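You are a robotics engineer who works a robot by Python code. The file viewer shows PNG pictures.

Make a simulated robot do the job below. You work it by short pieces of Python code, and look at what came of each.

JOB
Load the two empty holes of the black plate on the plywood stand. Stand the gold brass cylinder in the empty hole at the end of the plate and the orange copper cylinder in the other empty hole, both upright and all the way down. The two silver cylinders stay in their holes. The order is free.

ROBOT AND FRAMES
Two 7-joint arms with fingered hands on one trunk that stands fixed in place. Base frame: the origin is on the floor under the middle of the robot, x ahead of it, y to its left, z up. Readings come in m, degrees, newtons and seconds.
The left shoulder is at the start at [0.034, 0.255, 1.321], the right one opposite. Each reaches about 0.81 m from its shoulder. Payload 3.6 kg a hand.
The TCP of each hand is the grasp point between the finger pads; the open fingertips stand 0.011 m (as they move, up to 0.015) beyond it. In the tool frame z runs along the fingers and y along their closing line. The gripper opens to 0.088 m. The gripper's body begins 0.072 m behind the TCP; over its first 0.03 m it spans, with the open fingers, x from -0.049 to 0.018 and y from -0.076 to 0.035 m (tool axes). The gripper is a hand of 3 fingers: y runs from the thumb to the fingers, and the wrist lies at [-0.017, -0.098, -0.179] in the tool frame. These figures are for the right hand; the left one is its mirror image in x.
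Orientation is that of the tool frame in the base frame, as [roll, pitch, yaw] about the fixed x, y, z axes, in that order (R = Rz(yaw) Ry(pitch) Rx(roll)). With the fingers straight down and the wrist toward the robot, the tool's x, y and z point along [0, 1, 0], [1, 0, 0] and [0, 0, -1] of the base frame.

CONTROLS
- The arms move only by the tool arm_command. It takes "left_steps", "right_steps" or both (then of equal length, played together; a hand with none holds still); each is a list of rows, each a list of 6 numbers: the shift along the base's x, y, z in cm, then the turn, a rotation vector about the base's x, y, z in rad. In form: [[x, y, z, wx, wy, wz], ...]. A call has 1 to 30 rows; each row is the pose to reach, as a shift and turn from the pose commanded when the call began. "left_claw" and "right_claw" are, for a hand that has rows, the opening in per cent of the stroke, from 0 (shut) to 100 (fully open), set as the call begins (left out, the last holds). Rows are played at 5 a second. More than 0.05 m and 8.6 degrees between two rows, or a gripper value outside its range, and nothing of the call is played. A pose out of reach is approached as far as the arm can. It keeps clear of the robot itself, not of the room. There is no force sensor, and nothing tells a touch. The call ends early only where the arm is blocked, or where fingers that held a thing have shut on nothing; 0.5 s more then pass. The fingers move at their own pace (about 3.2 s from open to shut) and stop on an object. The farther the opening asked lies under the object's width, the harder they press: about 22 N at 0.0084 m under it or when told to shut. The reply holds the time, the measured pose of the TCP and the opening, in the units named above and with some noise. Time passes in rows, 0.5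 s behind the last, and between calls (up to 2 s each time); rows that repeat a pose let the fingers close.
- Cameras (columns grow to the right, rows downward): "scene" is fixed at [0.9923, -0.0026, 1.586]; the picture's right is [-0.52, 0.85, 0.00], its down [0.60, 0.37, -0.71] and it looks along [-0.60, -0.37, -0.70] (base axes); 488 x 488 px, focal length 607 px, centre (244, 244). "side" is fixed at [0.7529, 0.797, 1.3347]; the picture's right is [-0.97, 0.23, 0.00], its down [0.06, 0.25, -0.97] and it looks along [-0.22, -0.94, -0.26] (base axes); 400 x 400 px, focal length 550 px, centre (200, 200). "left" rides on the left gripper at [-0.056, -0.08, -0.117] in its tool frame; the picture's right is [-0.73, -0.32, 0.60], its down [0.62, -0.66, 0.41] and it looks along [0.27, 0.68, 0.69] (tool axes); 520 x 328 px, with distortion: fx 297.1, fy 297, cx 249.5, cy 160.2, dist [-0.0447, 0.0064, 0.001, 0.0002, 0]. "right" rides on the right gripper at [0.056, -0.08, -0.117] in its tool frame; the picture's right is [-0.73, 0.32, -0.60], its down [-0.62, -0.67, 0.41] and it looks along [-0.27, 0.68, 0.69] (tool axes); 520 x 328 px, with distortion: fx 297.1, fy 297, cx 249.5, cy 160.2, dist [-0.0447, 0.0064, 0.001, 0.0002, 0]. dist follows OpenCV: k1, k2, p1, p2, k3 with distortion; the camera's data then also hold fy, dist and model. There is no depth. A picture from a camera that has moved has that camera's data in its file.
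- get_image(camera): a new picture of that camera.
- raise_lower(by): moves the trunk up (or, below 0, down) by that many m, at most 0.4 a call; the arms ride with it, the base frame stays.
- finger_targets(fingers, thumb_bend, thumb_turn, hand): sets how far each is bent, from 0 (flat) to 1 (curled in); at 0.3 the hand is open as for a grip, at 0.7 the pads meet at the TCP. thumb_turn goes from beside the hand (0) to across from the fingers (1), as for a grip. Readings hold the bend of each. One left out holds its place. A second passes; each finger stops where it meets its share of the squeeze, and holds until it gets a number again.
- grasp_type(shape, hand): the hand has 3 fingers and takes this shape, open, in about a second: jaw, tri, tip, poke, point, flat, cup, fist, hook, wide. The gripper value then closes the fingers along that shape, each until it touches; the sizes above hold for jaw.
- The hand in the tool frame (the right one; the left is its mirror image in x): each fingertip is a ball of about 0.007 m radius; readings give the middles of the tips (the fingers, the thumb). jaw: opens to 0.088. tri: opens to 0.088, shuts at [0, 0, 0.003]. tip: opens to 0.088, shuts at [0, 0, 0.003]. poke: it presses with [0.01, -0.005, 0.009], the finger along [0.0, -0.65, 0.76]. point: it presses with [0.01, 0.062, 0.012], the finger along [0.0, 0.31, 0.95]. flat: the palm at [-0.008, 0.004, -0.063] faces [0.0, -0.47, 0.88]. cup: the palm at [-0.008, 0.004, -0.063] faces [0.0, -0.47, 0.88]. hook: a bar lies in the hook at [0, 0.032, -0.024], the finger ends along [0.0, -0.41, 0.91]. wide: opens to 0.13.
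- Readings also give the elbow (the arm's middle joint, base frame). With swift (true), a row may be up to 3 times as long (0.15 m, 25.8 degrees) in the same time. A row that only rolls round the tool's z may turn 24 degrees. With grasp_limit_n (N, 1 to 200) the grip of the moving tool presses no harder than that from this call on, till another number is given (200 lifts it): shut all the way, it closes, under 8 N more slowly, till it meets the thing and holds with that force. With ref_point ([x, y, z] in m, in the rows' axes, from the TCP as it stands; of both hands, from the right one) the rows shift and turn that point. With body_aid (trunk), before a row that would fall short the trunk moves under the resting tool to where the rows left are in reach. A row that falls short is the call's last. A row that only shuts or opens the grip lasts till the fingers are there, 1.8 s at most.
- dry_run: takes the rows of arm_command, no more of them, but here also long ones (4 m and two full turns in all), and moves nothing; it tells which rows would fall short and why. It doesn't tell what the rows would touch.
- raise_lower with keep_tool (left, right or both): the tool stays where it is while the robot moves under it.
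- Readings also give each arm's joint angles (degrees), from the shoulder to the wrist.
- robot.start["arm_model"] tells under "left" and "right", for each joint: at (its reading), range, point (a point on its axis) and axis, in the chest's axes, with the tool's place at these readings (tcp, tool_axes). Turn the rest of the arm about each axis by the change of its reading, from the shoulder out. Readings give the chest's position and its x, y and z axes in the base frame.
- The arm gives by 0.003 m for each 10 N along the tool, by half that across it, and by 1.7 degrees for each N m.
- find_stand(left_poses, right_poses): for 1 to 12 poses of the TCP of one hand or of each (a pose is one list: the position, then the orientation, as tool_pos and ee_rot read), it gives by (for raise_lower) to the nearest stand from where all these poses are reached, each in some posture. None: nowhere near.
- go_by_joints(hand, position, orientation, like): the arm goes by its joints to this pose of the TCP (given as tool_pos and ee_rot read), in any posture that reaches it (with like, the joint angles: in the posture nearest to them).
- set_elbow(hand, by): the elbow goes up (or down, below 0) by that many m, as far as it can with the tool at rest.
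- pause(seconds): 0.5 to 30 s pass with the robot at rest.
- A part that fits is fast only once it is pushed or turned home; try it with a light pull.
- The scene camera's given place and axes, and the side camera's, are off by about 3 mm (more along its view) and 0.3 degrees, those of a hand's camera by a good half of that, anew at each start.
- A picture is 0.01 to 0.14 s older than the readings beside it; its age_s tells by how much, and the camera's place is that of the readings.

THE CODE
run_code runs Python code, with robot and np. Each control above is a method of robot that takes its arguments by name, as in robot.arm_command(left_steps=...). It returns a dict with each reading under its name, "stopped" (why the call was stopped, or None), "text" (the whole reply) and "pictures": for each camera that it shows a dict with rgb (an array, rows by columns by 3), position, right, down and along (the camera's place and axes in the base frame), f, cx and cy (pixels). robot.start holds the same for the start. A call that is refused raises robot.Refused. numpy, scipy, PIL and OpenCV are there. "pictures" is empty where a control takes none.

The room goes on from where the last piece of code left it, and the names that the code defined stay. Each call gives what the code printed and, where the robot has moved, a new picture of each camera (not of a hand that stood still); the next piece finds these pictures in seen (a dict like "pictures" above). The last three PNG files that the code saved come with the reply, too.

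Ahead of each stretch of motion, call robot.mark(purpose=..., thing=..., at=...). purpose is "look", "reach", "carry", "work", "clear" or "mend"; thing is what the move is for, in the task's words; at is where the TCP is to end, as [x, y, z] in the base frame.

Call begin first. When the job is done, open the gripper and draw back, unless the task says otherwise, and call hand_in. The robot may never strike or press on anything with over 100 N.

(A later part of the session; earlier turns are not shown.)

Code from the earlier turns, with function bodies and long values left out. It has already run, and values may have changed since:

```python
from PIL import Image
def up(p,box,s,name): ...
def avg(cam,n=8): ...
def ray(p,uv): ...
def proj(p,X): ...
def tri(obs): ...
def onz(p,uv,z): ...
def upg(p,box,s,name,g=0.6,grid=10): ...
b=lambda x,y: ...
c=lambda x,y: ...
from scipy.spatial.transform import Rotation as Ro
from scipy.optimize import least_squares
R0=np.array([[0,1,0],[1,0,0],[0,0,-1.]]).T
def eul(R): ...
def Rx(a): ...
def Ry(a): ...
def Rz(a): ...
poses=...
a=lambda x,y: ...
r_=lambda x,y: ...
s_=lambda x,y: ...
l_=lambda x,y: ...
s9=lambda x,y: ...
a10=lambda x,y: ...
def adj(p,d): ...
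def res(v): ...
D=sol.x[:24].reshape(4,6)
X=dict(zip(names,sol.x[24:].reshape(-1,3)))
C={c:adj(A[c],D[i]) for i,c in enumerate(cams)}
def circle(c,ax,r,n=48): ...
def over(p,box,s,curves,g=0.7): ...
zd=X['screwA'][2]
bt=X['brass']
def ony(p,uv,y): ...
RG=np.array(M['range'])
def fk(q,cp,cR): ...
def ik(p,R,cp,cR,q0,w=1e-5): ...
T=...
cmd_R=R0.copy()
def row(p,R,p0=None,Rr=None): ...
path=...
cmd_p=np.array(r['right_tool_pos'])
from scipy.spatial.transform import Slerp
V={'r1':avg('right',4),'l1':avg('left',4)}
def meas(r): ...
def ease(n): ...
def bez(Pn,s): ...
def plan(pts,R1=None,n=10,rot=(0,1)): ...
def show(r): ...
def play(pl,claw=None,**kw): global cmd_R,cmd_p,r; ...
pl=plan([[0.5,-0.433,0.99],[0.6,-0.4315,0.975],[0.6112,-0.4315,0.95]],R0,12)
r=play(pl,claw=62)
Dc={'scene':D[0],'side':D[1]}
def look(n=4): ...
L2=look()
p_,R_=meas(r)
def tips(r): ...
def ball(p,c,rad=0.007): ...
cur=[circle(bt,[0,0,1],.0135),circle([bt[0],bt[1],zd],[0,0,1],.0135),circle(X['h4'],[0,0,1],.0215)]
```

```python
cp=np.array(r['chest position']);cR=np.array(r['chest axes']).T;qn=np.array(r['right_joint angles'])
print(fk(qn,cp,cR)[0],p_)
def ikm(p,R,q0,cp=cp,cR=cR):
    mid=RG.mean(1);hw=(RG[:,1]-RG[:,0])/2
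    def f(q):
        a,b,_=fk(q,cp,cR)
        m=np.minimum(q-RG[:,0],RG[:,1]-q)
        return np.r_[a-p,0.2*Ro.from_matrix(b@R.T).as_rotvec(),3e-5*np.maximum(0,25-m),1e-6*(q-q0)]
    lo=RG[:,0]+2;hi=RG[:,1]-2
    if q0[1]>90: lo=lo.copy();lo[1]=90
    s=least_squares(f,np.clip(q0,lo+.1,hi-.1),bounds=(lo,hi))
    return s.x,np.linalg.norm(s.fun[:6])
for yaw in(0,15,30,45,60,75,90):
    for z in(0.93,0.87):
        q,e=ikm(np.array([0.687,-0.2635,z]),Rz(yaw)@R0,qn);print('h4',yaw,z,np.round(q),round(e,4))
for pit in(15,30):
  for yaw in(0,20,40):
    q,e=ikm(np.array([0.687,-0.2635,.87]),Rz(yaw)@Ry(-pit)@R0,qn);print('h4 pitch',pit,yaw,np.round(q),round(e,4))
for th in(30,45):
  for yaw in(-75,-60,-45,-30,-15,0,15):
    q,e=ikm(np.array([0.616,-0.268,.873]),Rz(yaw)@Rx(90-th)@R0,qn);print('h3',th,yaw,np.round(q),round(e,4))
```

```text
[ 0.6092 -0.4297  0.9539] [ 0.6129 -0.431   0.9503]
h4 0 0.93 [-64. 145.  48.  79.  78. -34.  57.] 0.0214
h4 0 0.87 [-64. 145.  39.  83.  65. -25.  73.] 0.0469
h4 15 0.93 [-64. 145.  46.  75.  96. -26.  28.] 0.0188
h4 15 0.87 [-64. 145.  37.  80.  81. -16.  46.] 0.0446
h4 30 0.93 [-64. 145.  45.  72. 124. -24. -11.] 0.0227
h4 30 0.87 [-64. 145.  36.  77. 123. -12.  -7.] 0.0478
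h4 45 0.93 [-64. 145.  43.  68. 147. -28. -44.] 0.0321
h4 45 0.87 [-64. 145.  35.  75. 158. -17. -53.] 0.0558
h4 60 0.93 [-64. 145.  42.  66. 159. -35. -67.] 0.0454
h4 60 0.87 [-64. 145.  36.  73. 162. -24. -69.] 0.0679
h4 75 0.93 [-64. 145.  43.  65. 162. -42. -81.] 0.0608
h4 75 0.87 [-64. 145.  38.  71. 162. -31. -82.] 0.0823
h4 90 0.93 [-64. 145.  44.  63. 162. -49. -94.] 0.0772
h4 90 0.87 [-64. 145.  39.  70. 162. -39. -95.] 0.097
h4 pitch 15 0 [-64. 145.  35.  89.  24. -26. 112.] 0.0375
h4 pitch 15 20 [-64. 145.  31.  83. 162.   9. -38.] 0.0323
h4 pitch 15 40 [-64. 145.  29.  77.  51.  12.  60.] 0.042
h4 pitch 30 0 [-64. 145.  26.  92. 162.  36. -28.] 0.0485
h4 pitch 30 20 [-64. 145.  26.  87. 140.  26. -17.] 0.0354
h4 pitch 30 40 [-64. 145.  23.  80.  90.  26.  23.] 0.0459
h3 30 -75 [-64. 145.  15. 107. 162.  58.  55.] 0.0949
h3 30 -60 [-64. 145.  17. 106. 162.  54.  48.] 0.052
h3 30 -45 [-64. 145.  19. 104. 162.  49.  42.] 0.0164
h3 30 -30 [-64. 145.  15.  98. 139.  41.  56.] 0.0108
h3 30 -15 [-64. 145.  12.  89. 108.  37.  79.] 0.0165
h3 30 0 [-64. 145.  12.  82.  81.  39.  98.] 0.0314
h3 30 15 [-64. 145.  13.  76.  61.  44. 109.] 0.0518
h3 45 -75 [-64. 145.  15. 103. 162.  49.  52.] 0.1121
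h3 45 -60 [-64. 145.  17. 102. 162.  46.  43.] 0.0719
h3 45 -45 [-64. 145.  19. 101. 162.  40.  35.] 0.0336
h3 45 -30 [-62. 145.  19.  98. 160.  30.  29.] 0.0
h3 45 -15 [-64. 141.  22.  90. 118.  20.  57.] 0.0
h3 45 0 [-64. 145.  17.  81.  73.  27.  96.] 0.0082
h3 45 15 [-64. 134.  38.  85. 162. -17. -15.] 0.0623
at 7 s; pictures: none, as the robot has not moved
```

```python
for dz,dx,bow in[(-0.14,0.03,4.5),(-0.18,0.038,6),(-0.18,0.02,3),(-0.18,0,0),(-0.22,0.045,7)]:
    c2=cp+[dx,0,dz];R2=Ry(bow)@cR;print(dz,dx,bow)
    q=qn.copy()
    for k,(p,R) in {'pre':([0.611,-0.4315,0.95],R0),'brass':T['brass'],'h4up':([0.687,-0.2635,0.925],Rz(10)@R0),'h4':([0.687,-0.2635,0.87],Rz(10)@R0),'h4p':([0.687,-0.2635,0.87],Rz(15)@Ry(-10)@R0),'cuup':([0.49,-0.40,0.93],Rx(-30)@R0),'cu':T['cu'],'mid':T['mid'],'h3up':([0.616,-0.27,0.93],T['h3b'][1]),'h3b':T['h3b']}.items():
        q,e=ikm(np.array(p),R,q,c2,R2);print('   ',k,np.round(q),round(e,4),fk(q,c2,R2)[2][3])
for k,v in poses.items():
    print(k,robot.find_stand(right_poses=[[float(x) for x in v]])['text'])
qa,e=ikm(np.array([0.611,-0.4315,0.95]),R0,np.array([69,53,-56,73,63,-64,15.]));print(qa)
for s in np.linspace(0,1,11): print(fk(qn+(qa-qn)*s,cp,cR)[0])
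```

```text
-0.14 0.03 4.5
    pre [-27. 122.  37.  89. 101. -50.  23.] 0.0 [ 0.2306 -0.5098  1.1444]
    brass [-29. 122.  32.  91.  98. -43.  26.] 0.0 [ 0.235  -0.5105  1.1381]
    h4up [-50. 142.  59.  78.  96. -50.  30.] 0.0 [ 0.3366 -0.4285  1.1269]
    h4 [-53. 142.  54.  80.  93. -42.  34.] 0.0 [ 0.3432 -0.4272  1.1137]
    h4p [-51. 138.  50.  88.  81. -29.  41.] 0.0 [ 0.3268 -0.4484  1.1136]
    cuup [-19. 114.  39. 129.  62. -81.  49.] 0.0 [ 0.1933 -0.5326  1.1283]
    cu [-24. 109.  33. 130.  51. -76.  51.] 0.0 [ 0.1869 -0.5454  1.0958]
    mid [-28. 110.  50. 108.  97. -55.  40.] 0.0 [ 0.1941 -0.5413  1.1025]
    h3up [-41. 115.  40. 106. 110.  -5.  62.] 0.0 [ 0.2332 -0.5287  1.0908]
    h3b [-42. 123.  27. 105.  97.  10.  76.] 0.0 [ 0.2599 -0.5102  1.1033]
-0.18 0.038 6
    pre [-22. 122.  39.  87. 103. -56.  21.] 0.0 [ 0.2305 -0.5092  1.1129]
    brass [-24. 120.  37.  91.  99. -50.  24.] 0.0 [ 0.2317 -0.5148  1.1007]
    h4up [-47. 140.  65.  78.  96. -57.  28.] 0.0 [ 0.3382 -0.4331  1.0924]
    h4 [-49. 140.  59.  81.  93. -49.  33.] 0.0 [ 0.3415 -0.4358  1.0811]
    h4p [-47. 135.  55.  90.  84. -36.  37.] 0.0 [ 0.323  -0.4584  1.0791]
    cuup [-20. 111.  51. 128.  67. -88.  43.] 0.0 [ 0.1964 -0.5379  1.0781]
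    cu [-25. 105.  45. 130.  57. -83.  43.] 0.0 [ 0.1843 -0.5515  1.0424]
    mid [-17. 112.  45. 106. 103. -58.  38.] 0.0 [ 0.1941 -0.5363  1.0844]
    h3up [-33. 114.  41. 108. 108. -11.  66.] 0.0 [ 0.2265 -0.5328  1.0595]
    h3b [-38. 116.  35. 108. 106.  -1.  65.] 0.0 [ 0.2407 -0.528   1.0537]
-0.18 0.02 3
    pre [-33. 122.  49.  83. 100. -59.  20.] 0.0 [ 0.2312 -0.5069  1.0992]
    brass [-36. 120.  47.  86.  97. -53.  23.] 0.0 [ 0.2309 -0.5129  1.086 ]
    h4up [-50. 144.  62.  72. 101. -54.  25.] 0.0 [ 0.3301 -0.4169  1.0973]
    h4 [-53. 144.  57.  75.  98. -46.  29.] 0.0 [ 0.3339 -0.42    1.0847]
    h4p [-50. 139.  53.  84.  90. -33.  33.] 0.0 [ 0.316  -0.4438  1.0845]
    cuup [-19. 116.  43. 125.  68. -82.  44.] 0.0 [ 0.184  -0.5261  1.1035]
    cu [-23. 110.  37. 127.  58. -78.  46.] 0.0 [ 0.1774 -0.5414  1.0695]
    mid [-29. 113.  54. 102. 101. -59.  37.] 0.0 [ 0.1937 -0.533   1.0782]
    h3up [-41. 116.  45. 104. 114. -12.  59.] 0.0 [ 0.2232 -0.5267  1.0585]
    h3b [-46. 118.  40. 104. 139.  -2.  32.] 0.0 [ 0.236  -0.5226  1.0493]
-0.18 0 0
    pre [-42. 125.  55.  77. 100. -59.  18.] 0.0 [ 0.23   -0.4982  1.0945]
    brass [-42. 124.  48.  81. 100. -52.  20.] 0.0 [ 0.2285 -0.5015  1.0894]
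    h4up [-64. 145.  80.  64.  91. -62.  21.] 0.0007 [ 0.3294 -0.4101  1.061 ]
    h4 [-62. 145.  66.  68.  95. -51.  25.] 0.0 [ 0.328  -0.4118  1.0622]
    h4p [-54. 142.  51.  78.  97. -31.  27.] 0.0 [ 0.3085 -0.427   1.0868]
    cuup [-19. 122.  36. 121.  70. -75.  46.] 0.0 [ 0.1724 -0.5101  1.1291]
    cu [-24. 117.  31. 122.  60. -71.  48.] 0.0 [ 0.171  -0.5264  1.0982]
    mid [-32. 117.  51.  98. 104. -56.  35.] 0.0 [ 0.1869 -0.5227  1.0919]
    h3up [-43. 121.  41.  99. 139.  -9.  37.] 0.0 [ 0.2206 -0.5123  1.0749]
    h3b [-55. 119.  47.  98. 141.  -5.  30.] 0.0 [ 0.23   -0.5169  1.041 ]
-0.22 0.045 7
    pre [-20. 122.  45.  85. 104. -63.  19.] 0.0 [ 0.2346 -0.508   1.0774]
    brass [-21. 120.  42.  89. 100. -58.  23.] 0.0 [ 0.2326 -0.516   1.0637]
    h4up [-46. 140.  72.  76.  96. -63.  27.] 0.0 [ 0.3421 -0.4331  1.058 ]
    h4 [-47. 139.  65.  81.  94. -55.  31.] 0.0 [ 0.3419 -0.4403  1.0471]
    h4p [-45. 133.  62.  90.  87. -43.  33.] 0.0 [ 0.322  -0.4644  1.0429]
    cuup [-13. 113.  51. 126.  73. -90.  39.] 0.0 [ 0.1952 -0.5338  1.0547]
    cu [-16. 105.  46. 129.  63. -87.  40.] 0.0 [ 0.1842 -0.5503  1.0145]
    mid [-11. 114.  46. 103. 107. -62.  37.] 0.0 [ 0.1969 -0.5309  1.0603]
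    h3up [-26. 113.  42. 108. 110. -17.  66.] 0.0 [ 0.2224 -0.534   1.0298]
    h3b [-30. 114.  35. 110. 106.  -7.  68.] 0.0 [ 0.2316 -0.5326  1.0226]
brass by: -0.1
h4 by: -0.1
h4up by: -0.2
cu by: 0.0
h3 by: -0.1
h3b by: 0.0
[ 68.9779  59.899  -53.8547  84.1786  62.6092 -64.2427  20.4861]
[ 0.6092 -0.4297  0.9539]
[ 0.5841 -0.5178  0.9933]
[ 0.5474 -0.5863  1.0119]
[ 0.5103 -0.6321  1.009 ]
[ 0.4827 -0.6544  0.9891]
[ 0.4711 -0.6539  0.9602]
[ 0.4775 -0.6331  0.9314]
[ 0.5001 -0.5958  0.9114]
[ 0.5339 -0.5466  0.9062]
[ 0.5729 -0.4904  0.9189]
[ 0.611  -0.4315  0.95  ]
at 7 s; pictures: scene, side
```

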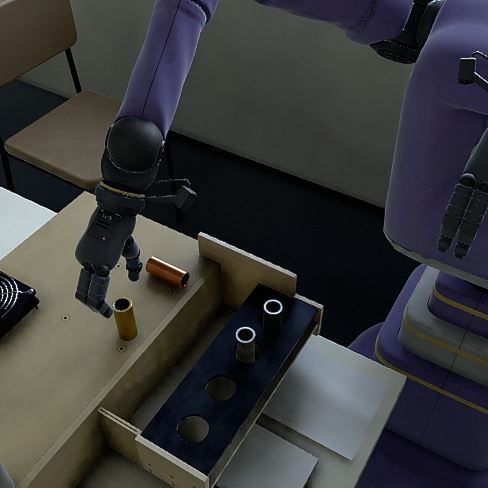

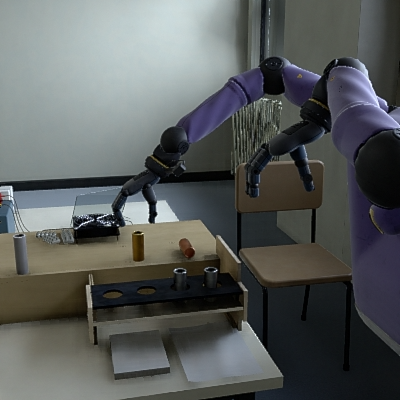

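```python
V['r2']=L2['right']
robot.mark(purpose='reach',thing='gold brass cylinder',at=[0.611,-0.4305,0.909])
r=robot.raise_lower(by=-0.18,keep_tool='right')
print(r['text'])
cmd_p,cmd_R=meas(r)[0],R0
def dense(way,step=0.03):
    out=[];p0,Ra=cmd_p,cmd_R
    for p,R in way:
        p=np.array(p);n=int(max(np.linalg.norm(p-p0)/step,Ro.from_matrix(R@Ra.T).magnitude()/(step*5)))+1
        sl=Slerp([0,1],Ro.from_matrix([Ra,R]))
        out+=[(p0+(p-p0)*(i+1)/n,sl((i+1)/n).as_matrix()) for i in range(n)];p0,Ra=p,R
    return out
way=[T['brass'],([0.611,-0.4315,0.94],R0),([0.687,-0.2635,0.925],Rz(10)@R0),([0.687,-0.2635,0.868],Rz(10)@R0),([0.687,-0.2635,0.925],Rz(10)@R0),([0.49,-0.40,0.93],Rx(-30)@R0),T['cu'],T['mid'],([0.616,-0.27,0.93],T['h3b'][1]),T['h3b']]
d=dense(way,0.05);print(len(d))
print(robot.dry_run(right_steps=[row(*x) for x in d[:30]])['text'])
```

```text
time_s: 10.2
left_tool_pos: [0.411, -0.0474, 0.9311]
left_ee_rot: [-179.9, -0.2, 89.8]
left_width: 0.0875
left_shape: jaw
left_bend: [0.3, 0.3, 0.97]
left_fingertips: [[-0.0104, 0.0508, 0.0035], [0.0101, 0.0506, 0.0031], [0.0001, -0.0508, 0.0005]]
left_joint angles: [122.0, -0.4, -72.6, 118.9, 76.4, -115.7, 112.5]
left_elbow: [0.439, 0.226, 1.0602]
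right_tool_pos: [0.6126, -0.4301, 0.9518]
right_ee_rot: [-179.9, -0.3, 89.8]
right_width: 0.0545
right_shape: jaw
right_bend: [0.45, 0.45, 0.99]
right_fingertips: [[0.0095, 0.0342, 0.0043], [-0.0102, 0.0339, 0.0041], [0.0001, -0.0341, 0.0029]]
right_joint angles: [0.1, 127.3, 17.0, 95.8, 112.6, -46.8, 20.7]
right_elbow: [0.2242, -0.4977, 1.1567]
trunk travel left (down, up): [-0.123, 0.635]
chest position: [0.1238, -0.002, 0.984]
chest axes: [[0.9494, 0.0004, -0.3142], [0.0, 1.0, 0.0014], [0.3142, -0.0013, 0.9494]]
27
every row is in reach
right fingertips at the last pose, as now bent (base frame): [[0.651, -0.271, 0.879], [0.649, -0.281, 0.862], [0.583, -0.259, 0.871]]
at 10 s; pictures: scene, left, side
```

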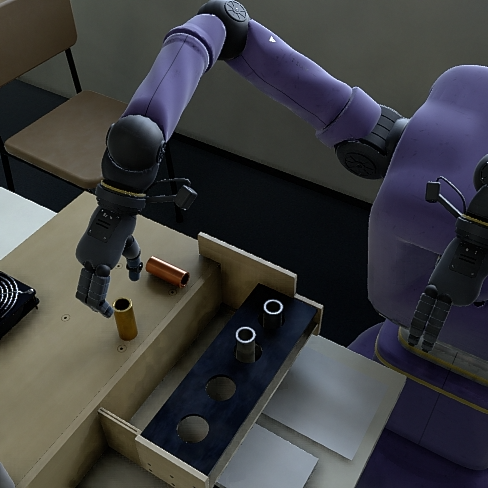

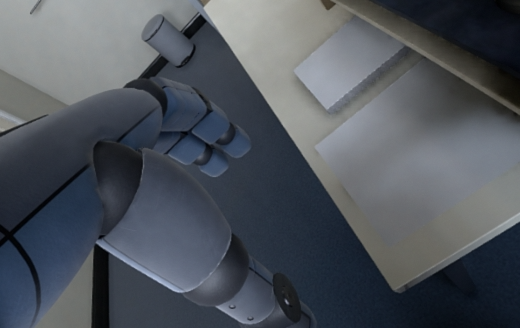

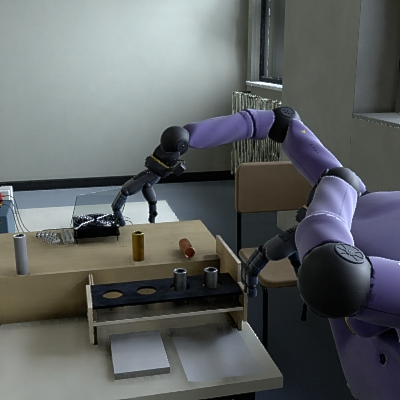

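```python
b2=onz(V['r2'],(210,228),0.9213);print(b2,onz(V['r2'],(147/4,190/4),0.8487))
bxy=(b2[:2]*0.6+bt[:2]*0.4);print(bxy)
g=np.array([bxy[0]-0.0012,bxy[1],0.908])
robot.mark(purpose='reach',thing='gold brass cylinder',at=g.tolist())
r=play(plan([g],R0,5))
L3=look(3)
cur=[circle([*bxy,0.9213],[0,0,1],.0135),circle([*bxy,zd],[0,0,1],.0135)]
Image.fromarray(over(L3['right'],(100,80,400,328),3,cur+[ball(L3['right'],t) for t in tips(r)])).save('a.png')
Image.fromarray(over(L3['side'],(90,160,220,280),6,cur+[ball(L3['side'],t) for t in tips(r)],0.5)).save('c.png')
```

```text
[ 0.6141 -0.4277  0.9213] [ 0.6919 -0.2563  0.8487]
[ 0.613  -0.4292]
stopped None
time_s: 11.6
right_tool_pos: [0.612, -0.4298, 0.9074]
right_ee_rot: [-179.8, -0.3, 89.8]
right_width: 0.0545
right_shape: jaw
right_bend: [0.45, 0.45, 0.99]
right_fingertips: [[0.0095, 0.0342, 0.0043], [-0.0102, 0.0339, 0.0041], [0.0001, -0.0341, 0.0029]]
right_joint angles: [-2.4, 126.2, 13.9, 99.8, 107.1, -40.6, 25.3]
right_elbow: [0.2302, -0.503, 1.1458]
right joints allow a turn about the tool's z of: [130.0, -110.0]
trunk travel left (down, up): [-0.123, 0.635]
chest position: [0.1237, -0.002, 0.984]
chest axes: [[0.9494, 0.0004, -0.3141], [0.0, 1.0, 0.0014], [0.3141, -0.0013, 0.9494]]
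at 12 s; pictures: scene, right, side, a.png, c.png
```

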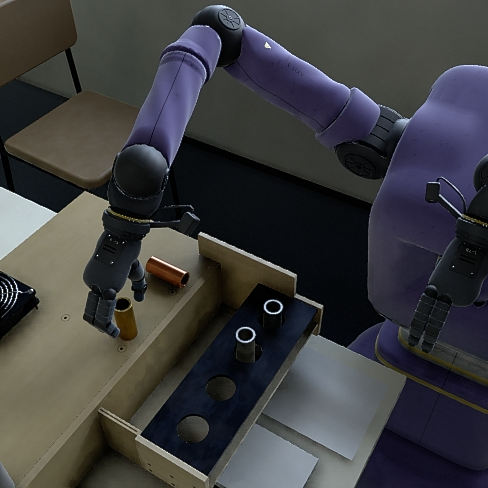

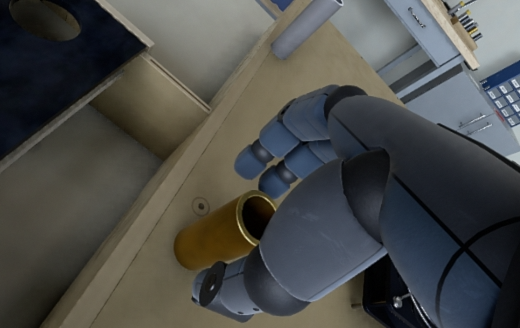

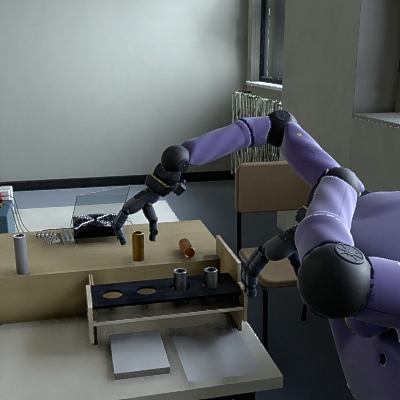

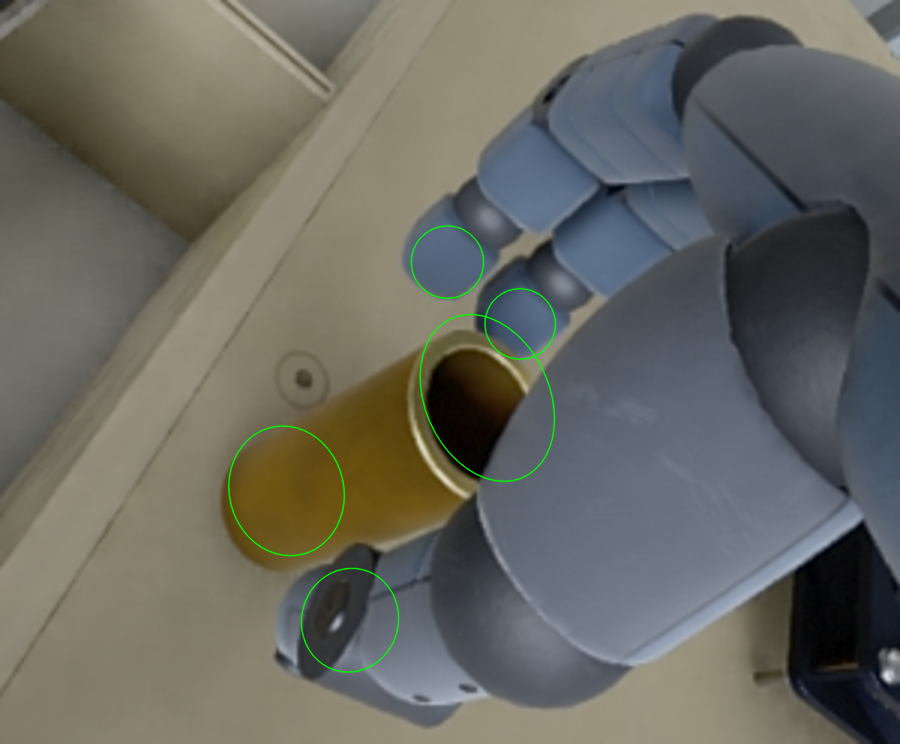

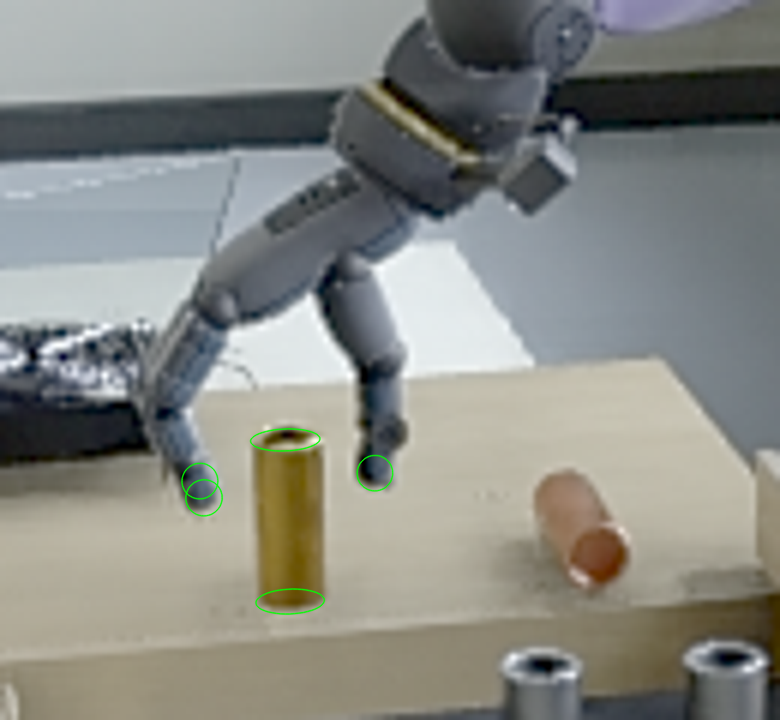

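```python
V['r3']=L3['right']
r=play([(cmd_p,cmd_R)],claw=0,grasp_limit_n=15)
L4=look(3)
cur=[circle(bt,[0,0,1],.0135),circle([*bt[:2],zd],[0,0,1],.0135)]
Image.fromarray(over(L4['right'],(100,80,400,328),3,cur+[ball(L4['right'],t) for t in tips(r)])).save('a.png')
Image.fromarray(over(L4['scene'],(70,250,200,360),7,cur+[ball(L4['scene'],t) for t in tips(r)],0.5)).save('b.png')
Image.fromarray(over(L4['side'],(90,160,220,280),6,cur+[ball(L4['side'],t) for t in tips(r)],0.5)).save('c.png')
```

```text
stopped None
time_s: 14.4
right_tool_pos: [0.612, -0.4299, 0.9072]
right_ee_rot: [-179.8, -0.3, 89.8]
right_width: 0.0172
right_shape: jaw
right_bend: [0.65, 0.6, 1.0]
right_fingertips: [[0.0103, 0.0131, 0.0031], [-0.0101, 0.0127, 0.0034], [0.0007, -0.0221, 0.0018]]
right_joint angles: [-2.3, 126.2, 13.9, 99.8, 107.1, -40.6, 25.2]
right_elbow: [0.2302, -0.503, 1.1458]
right joints allow a turn about the tool's z of: [130.0, -110.0]
trunk travel left (down, up): [-0.123, 0.635]
chest position: [0.1238, -0.002, 0.984]
chest axes: [[0.9494, 0.0004, -0.3142], [0.0, 1.0, 0.0014], [0.3142, -0.0013, 0.9494]]
at 14 s; pictures: scene, right, side, a.png, b.png, c.png
```

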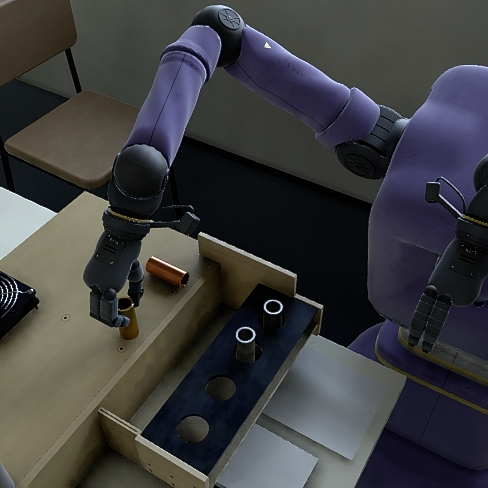

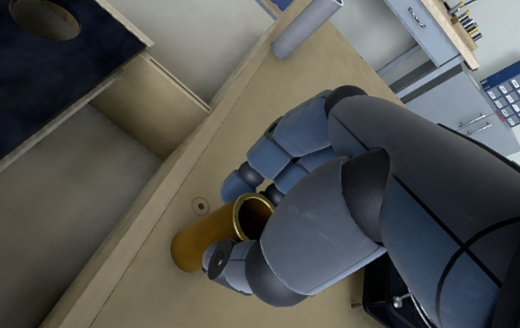

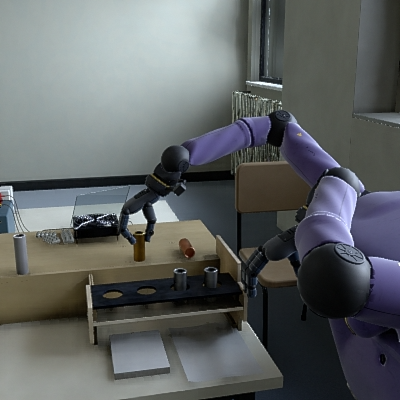

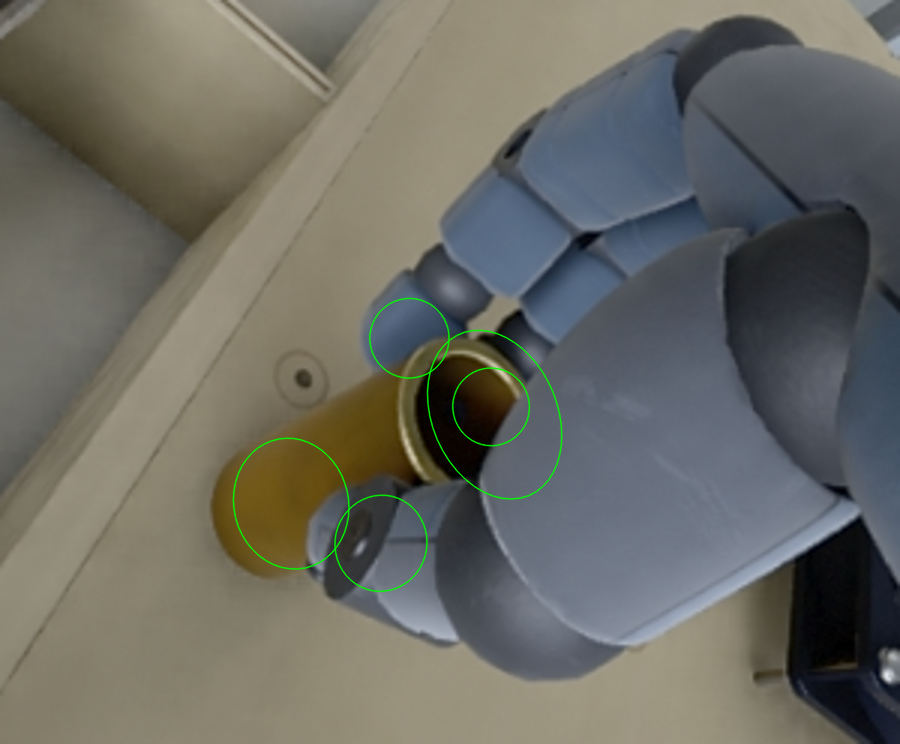

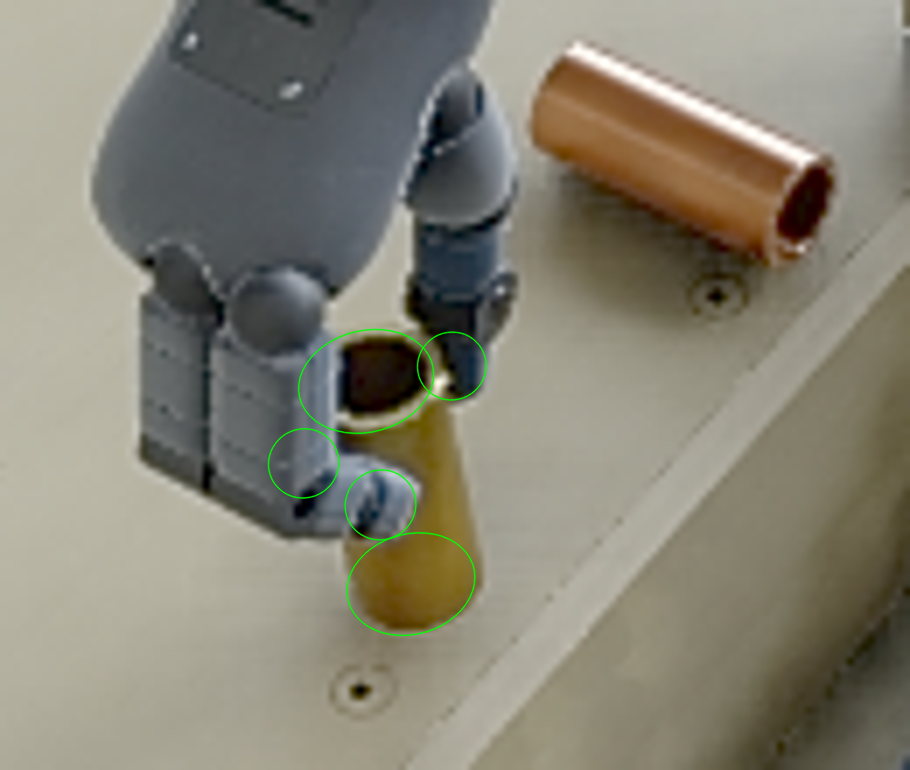

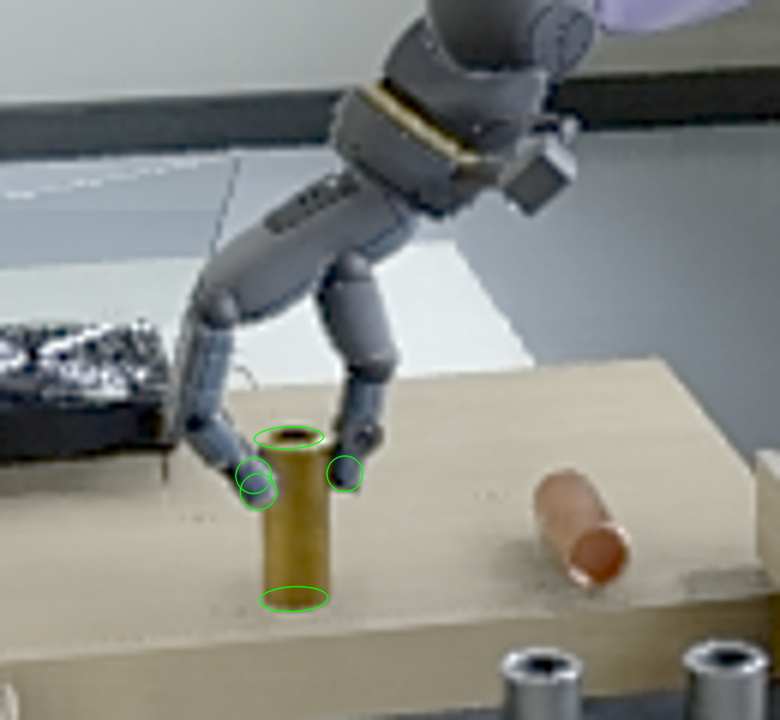

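```python
h4=X['h4']+[0.0005,0.001,0]
Rb=Rz(8)@R0
tgt=np.r_[h4[:2]+0.003*Rb[:2,1],0.916]
pl=plan([cmd_p+[0,0,0.05],tgt+[-0.01,-0.02,0.035],tgt],Rb,12,rot=(0.15,0.9))
dr=robot.dry_run(right_steps=[row(*x) for x in pl+[(tgt-[0,0,0.025],Rb),(tgt-[0,0,0.05],Rb)]])['text'];print(dr)
if dr.startswith('every'):
    robot.mark(purpose='carry',thing='gold brass cylinder',at=[float(tgt[0]),float(tgt[1]),0.869])
    r=play(pl)
    L5=look(4);p_,R_=meas(r)
    cur=[circle(X['h4'],[0,0,1],.0215),circle(X['h4']+[0,0,0.862-0.8488],[0,0,1],.0135),circle(X['h4']+[0,0,0.9293-0.8488],[0,0,1],.0135)]
    Image.fromarray(over(L5['right'],(80,120,340,328),4,cur,0.5)).save('a.png')
    Image.fromarray(over(L5['scene'],(140,350,250,460),8,cur,0.5)).save('b.png')
    Image.fromarray(over(L5['side'],(70,220,170,320),8,cur,0.5)).save('c.png')
```

```text
every row is in reach
right fingertips at the last pose, as now bent (base frame): [[0.702, -0.251, 0.863], [0.705, -0.271, 0.863], [0.669, -0.265, 0.864]]
stopped None
time_s: 17.1
right_tool_pos: [0.6896, -0.2621, 0.9154]
right_ee_rot: [-180.0, -0.2, 98.2]
right_width: 0.0158
right_shape: jaw
right_bend: [0.65, 0.6, 1.0]
right_fingertips: [[0.0105, 0.0131, 0.004], [-0.0097, 0.0129, 0.004], [0.0007, -0.0221, 0.0018]]
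right_joint angles: [-30.4, 139.9, 49.7, 89.1, 99.5, -49.1, 36.8]
right_elbow: [0.3436, -0.4378, 1.1269]
right joints allow a turn about the tool's z of: [50.0, -70.0]
trunk travel left (down, up): [-0.123, 0.635]
chest position: [0.1272, -0.0003, 0.9808]
chest axes: [[0.948, 0.0003, -0.3184], [0.0, 1.0, 0.001], [0.3184, -0.0009, 0.948]]
at 17 s; pictures: scene, right, side, a.png, b.png, c.png
```

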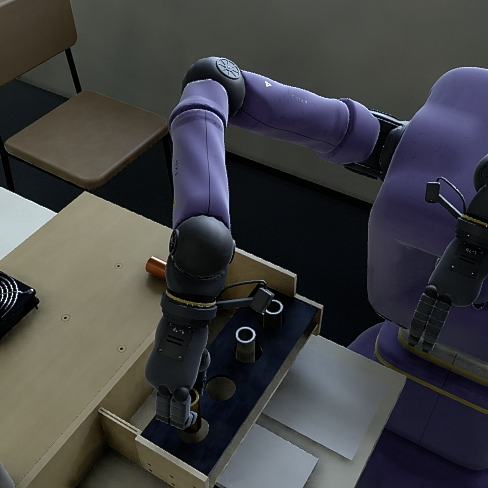

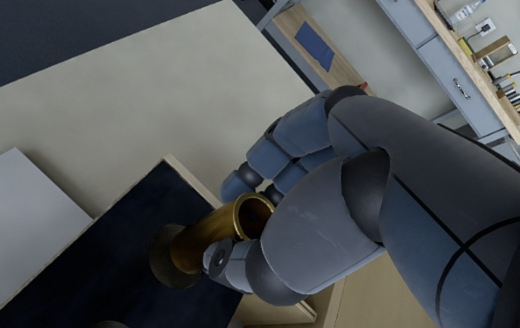

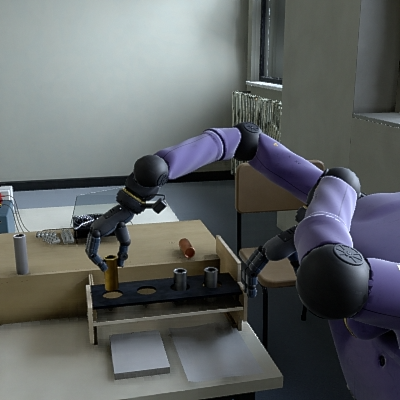

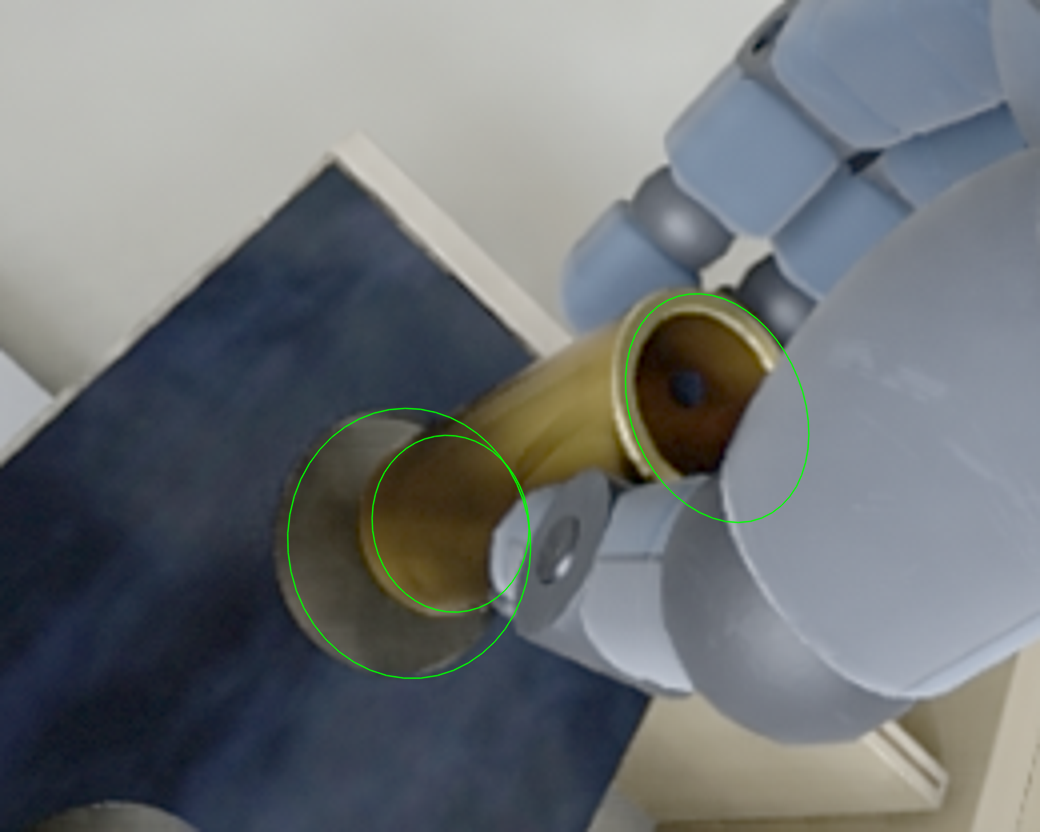

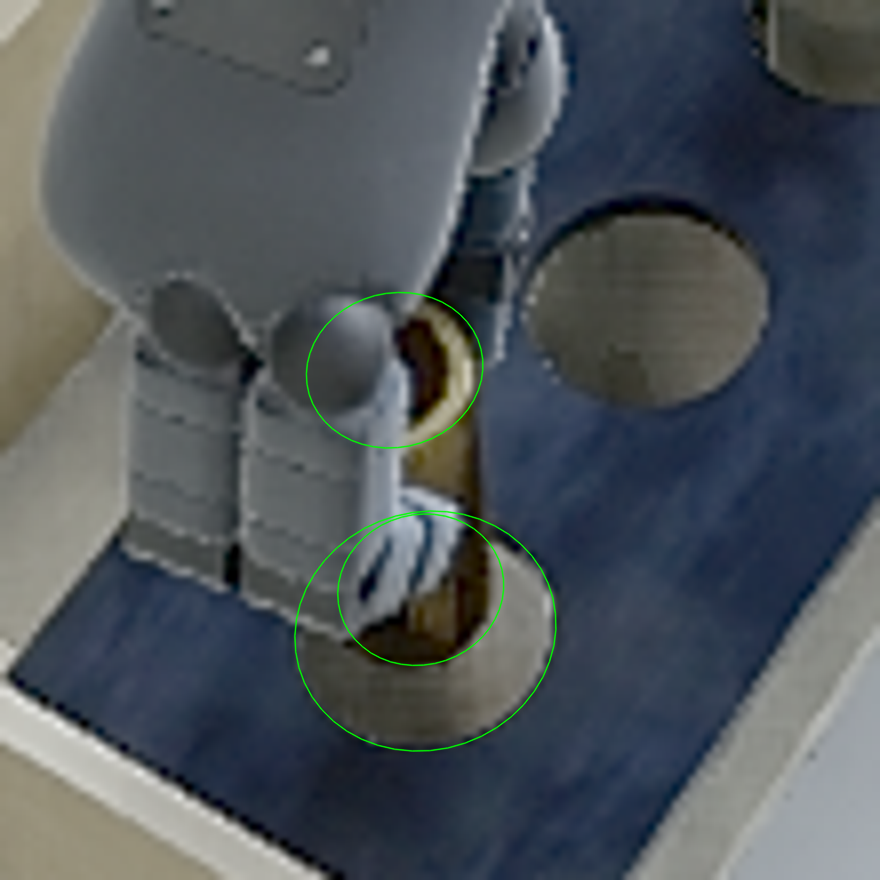

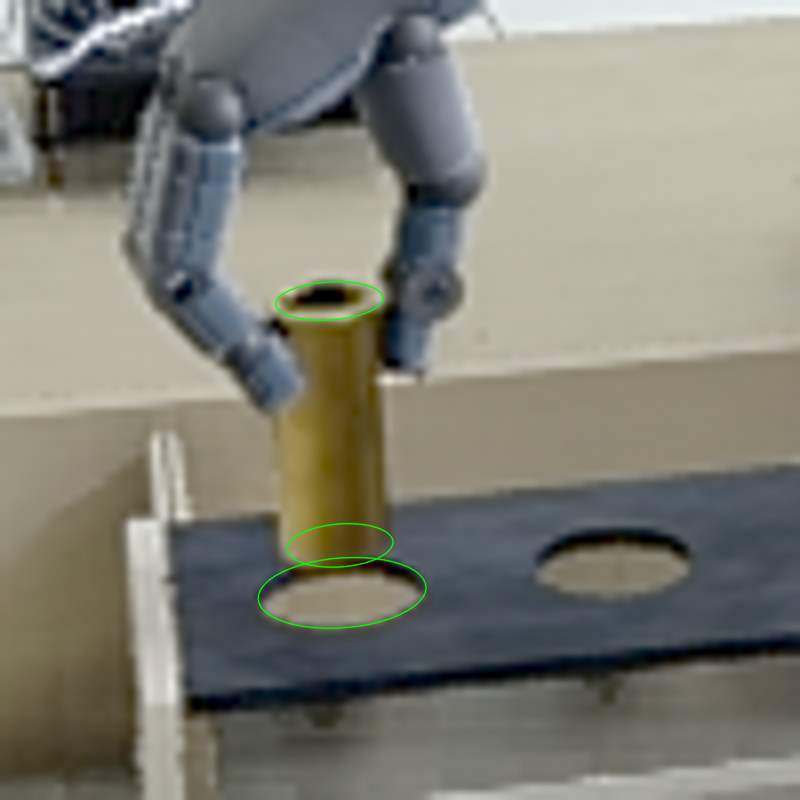

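```python
for k in('h3','h4','sil1','sil2'): print(k,proj(C['side'],[*X[k][:2],0.815]))
cur=[circle([*X[k][:2],0.815],[0,0,1],.0135) for k in('h3','h4','sil1','sil2')]
i1=over(C['side'],(85,275,245,330),8,[],0.45);i2=over(L5['side'],(85,275,245,330),8,[],0.45);i3=over(L5['side'],(85,275,245,330),8,cur,0.45)
Image.fromarray(np.vstack([i1,i2,i3])).save('a.png')
lf2=avg('left',6)
Image.fromarray(over(lf2,(330,0,520,130),6,[],0.45)).save('b.png')
Image.fromarray(over(V['l1'],(340,0,520,150),6,cur,0.45)).save('c.png')
```

```text
h3 [[147.058  304.9335]]
h4 [[113.3859 308.8428]]
sil1 [[210.9306 299.583 ]]
sil2 [[180.513  300.8194]]
at 17 s; pictures: a.png, b.png, c.png
```

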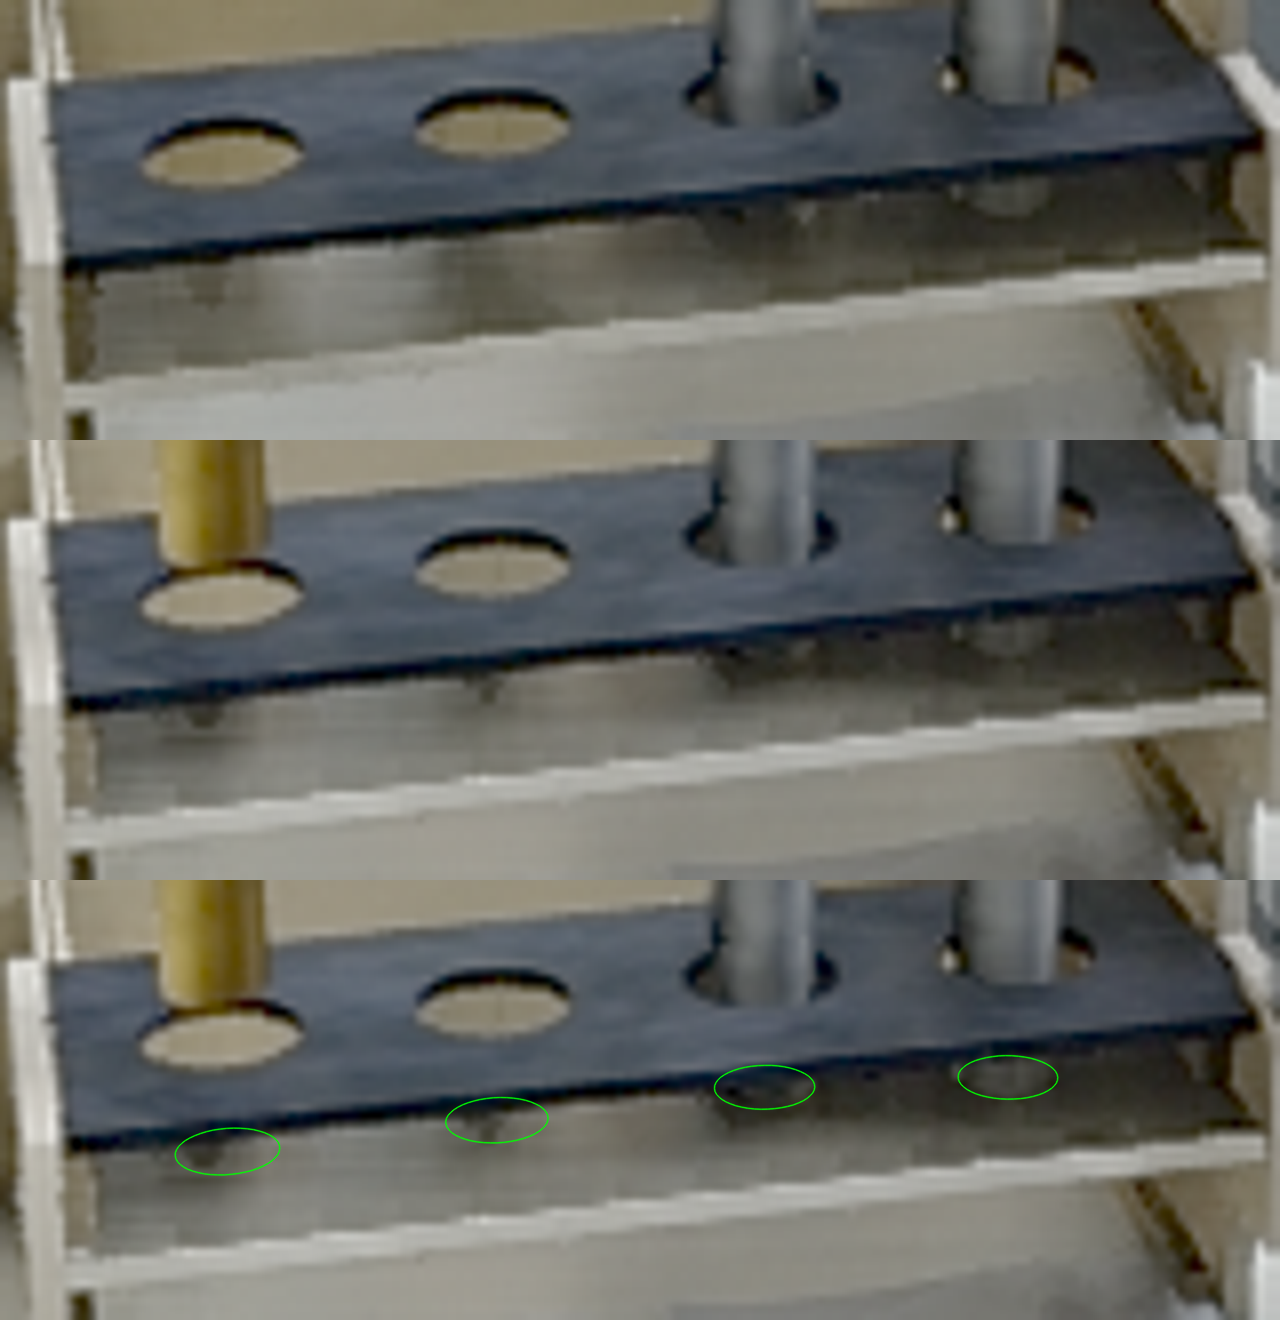

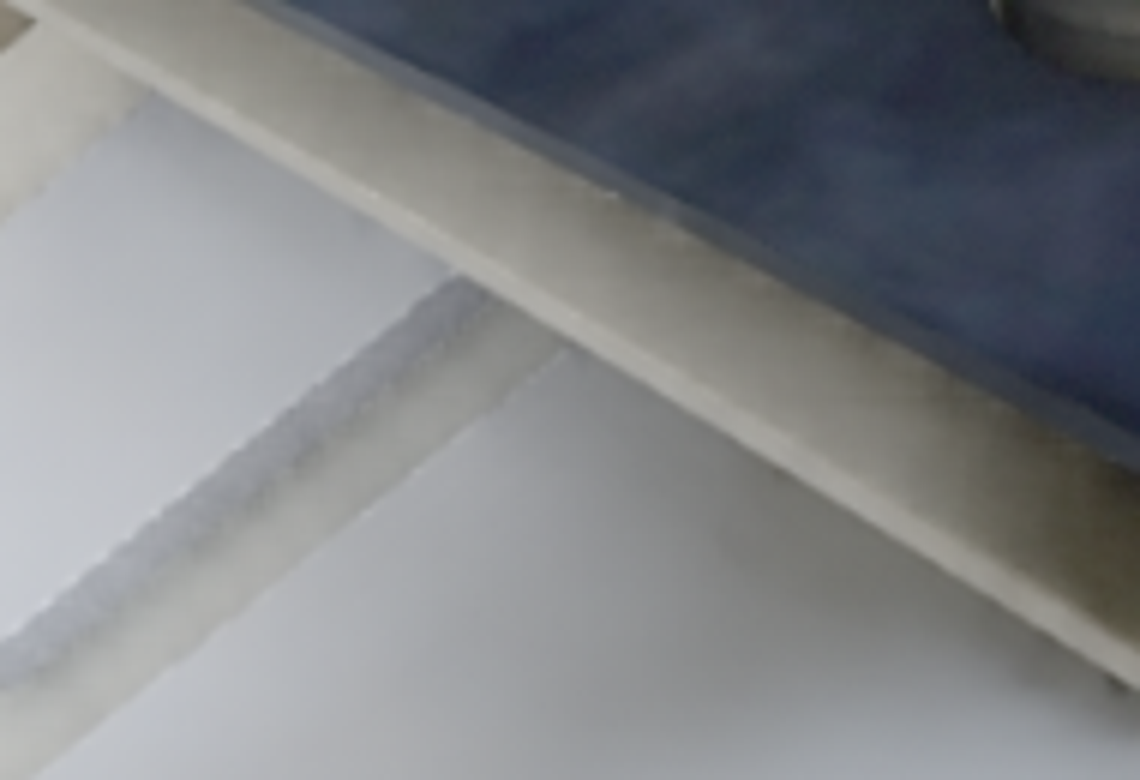

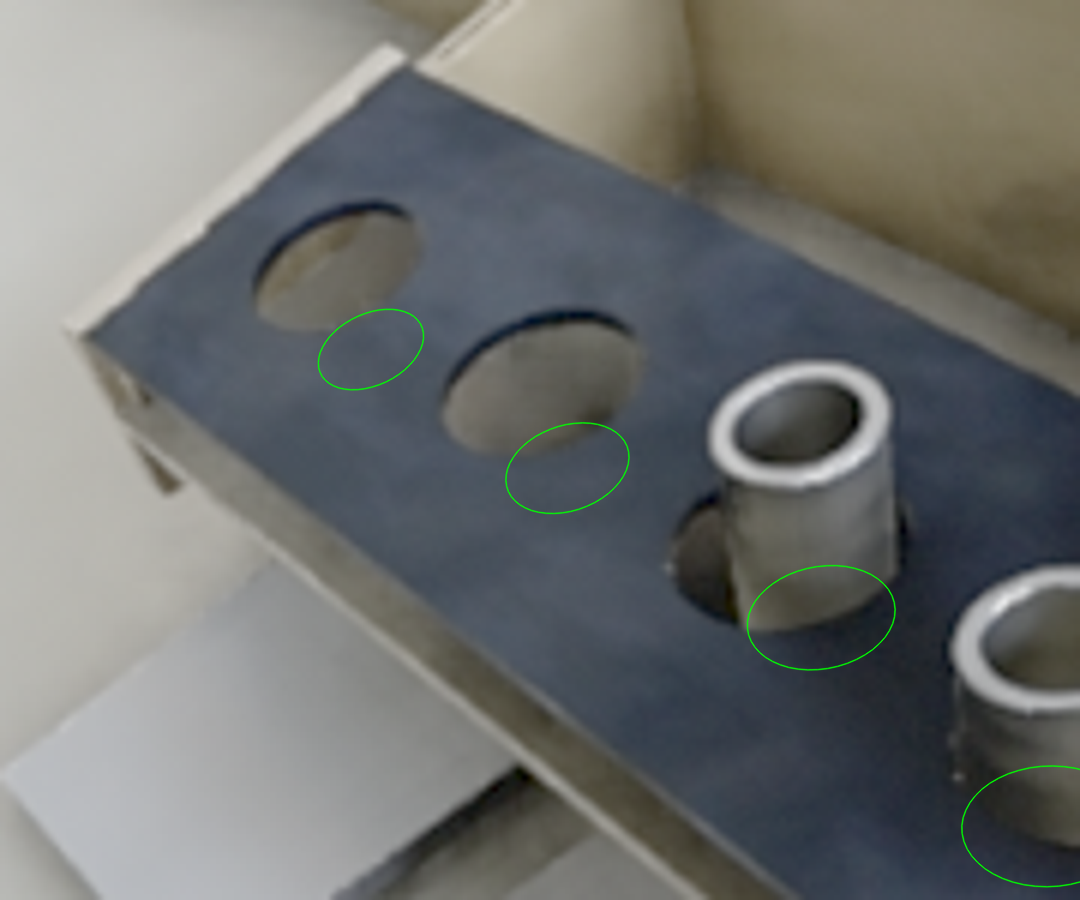

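```python
t2=cmd_p+[-0.0008,0.001,-0.0475]
robot.mark(purpose='carry',thing='gold brass cylinder',at=t2.tolist())
r=play(plan([t2],None,7))
L6=look(4)
cur=[circle(X['h4'],[0,0,1],.0215),circle([*X['h4'][:2],0.815],[0,0,1],.0135),circle([*X['h4'][:2],0.8823],[0,0,1],.0135)]
Image.fromarray(np.hstack([over(L5['right'],(140,150,300,300),4,[],0.5),over(L6['right'],(140,150,300,300),4,[],0.5)])).save('a.png')
Image.fromarray(over(L6['scene'],(140,350,250,460),8,cur,0.5)).save('b.png')
Image.fromarray(np.hstack([over(L6['side'],(80,240,150,330),8,cur,0.5),over(L6['side'],(80,240,150,330),8,[],0.5)])).save('c.png')
```

```text
stopped None
time_s: 18.8
right_tool_pos: [0.689, -0.2623, 0.8714]
right_ee_rot: [179.8, -0.4, 98.1]
right_width: 0.0159
right_shape: jaw
right_bend: [0.65, 0.6, 1.0]
right_fingertips: [[0.0105, 0.0131, 0.004], [-0.0097, 0.0129, 0.004], [0.0007, -0.0221, 0.0018]]
right_joint angles: [-35.7, 137.9, 50.8, 92.4, 91.3, -46.2, 42.4]
right_elbow: [0.3521, -0.4463, 1.1048]
right joints allow a turn about the tool's z of: [50.0, -70.0]
trunk travel left (down, up): [-0.123, 0.635]
chest position: [0.1271, -0.0003, 0.9803]
chest axes: [[0.9478, 0.0003, -0.3188], [0.0, 1.0, 0.001], [0.3188, -0.0009, 0.9478]]
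at 19 s; pictures: scene, right, side, a.png, b.png, c.png
```

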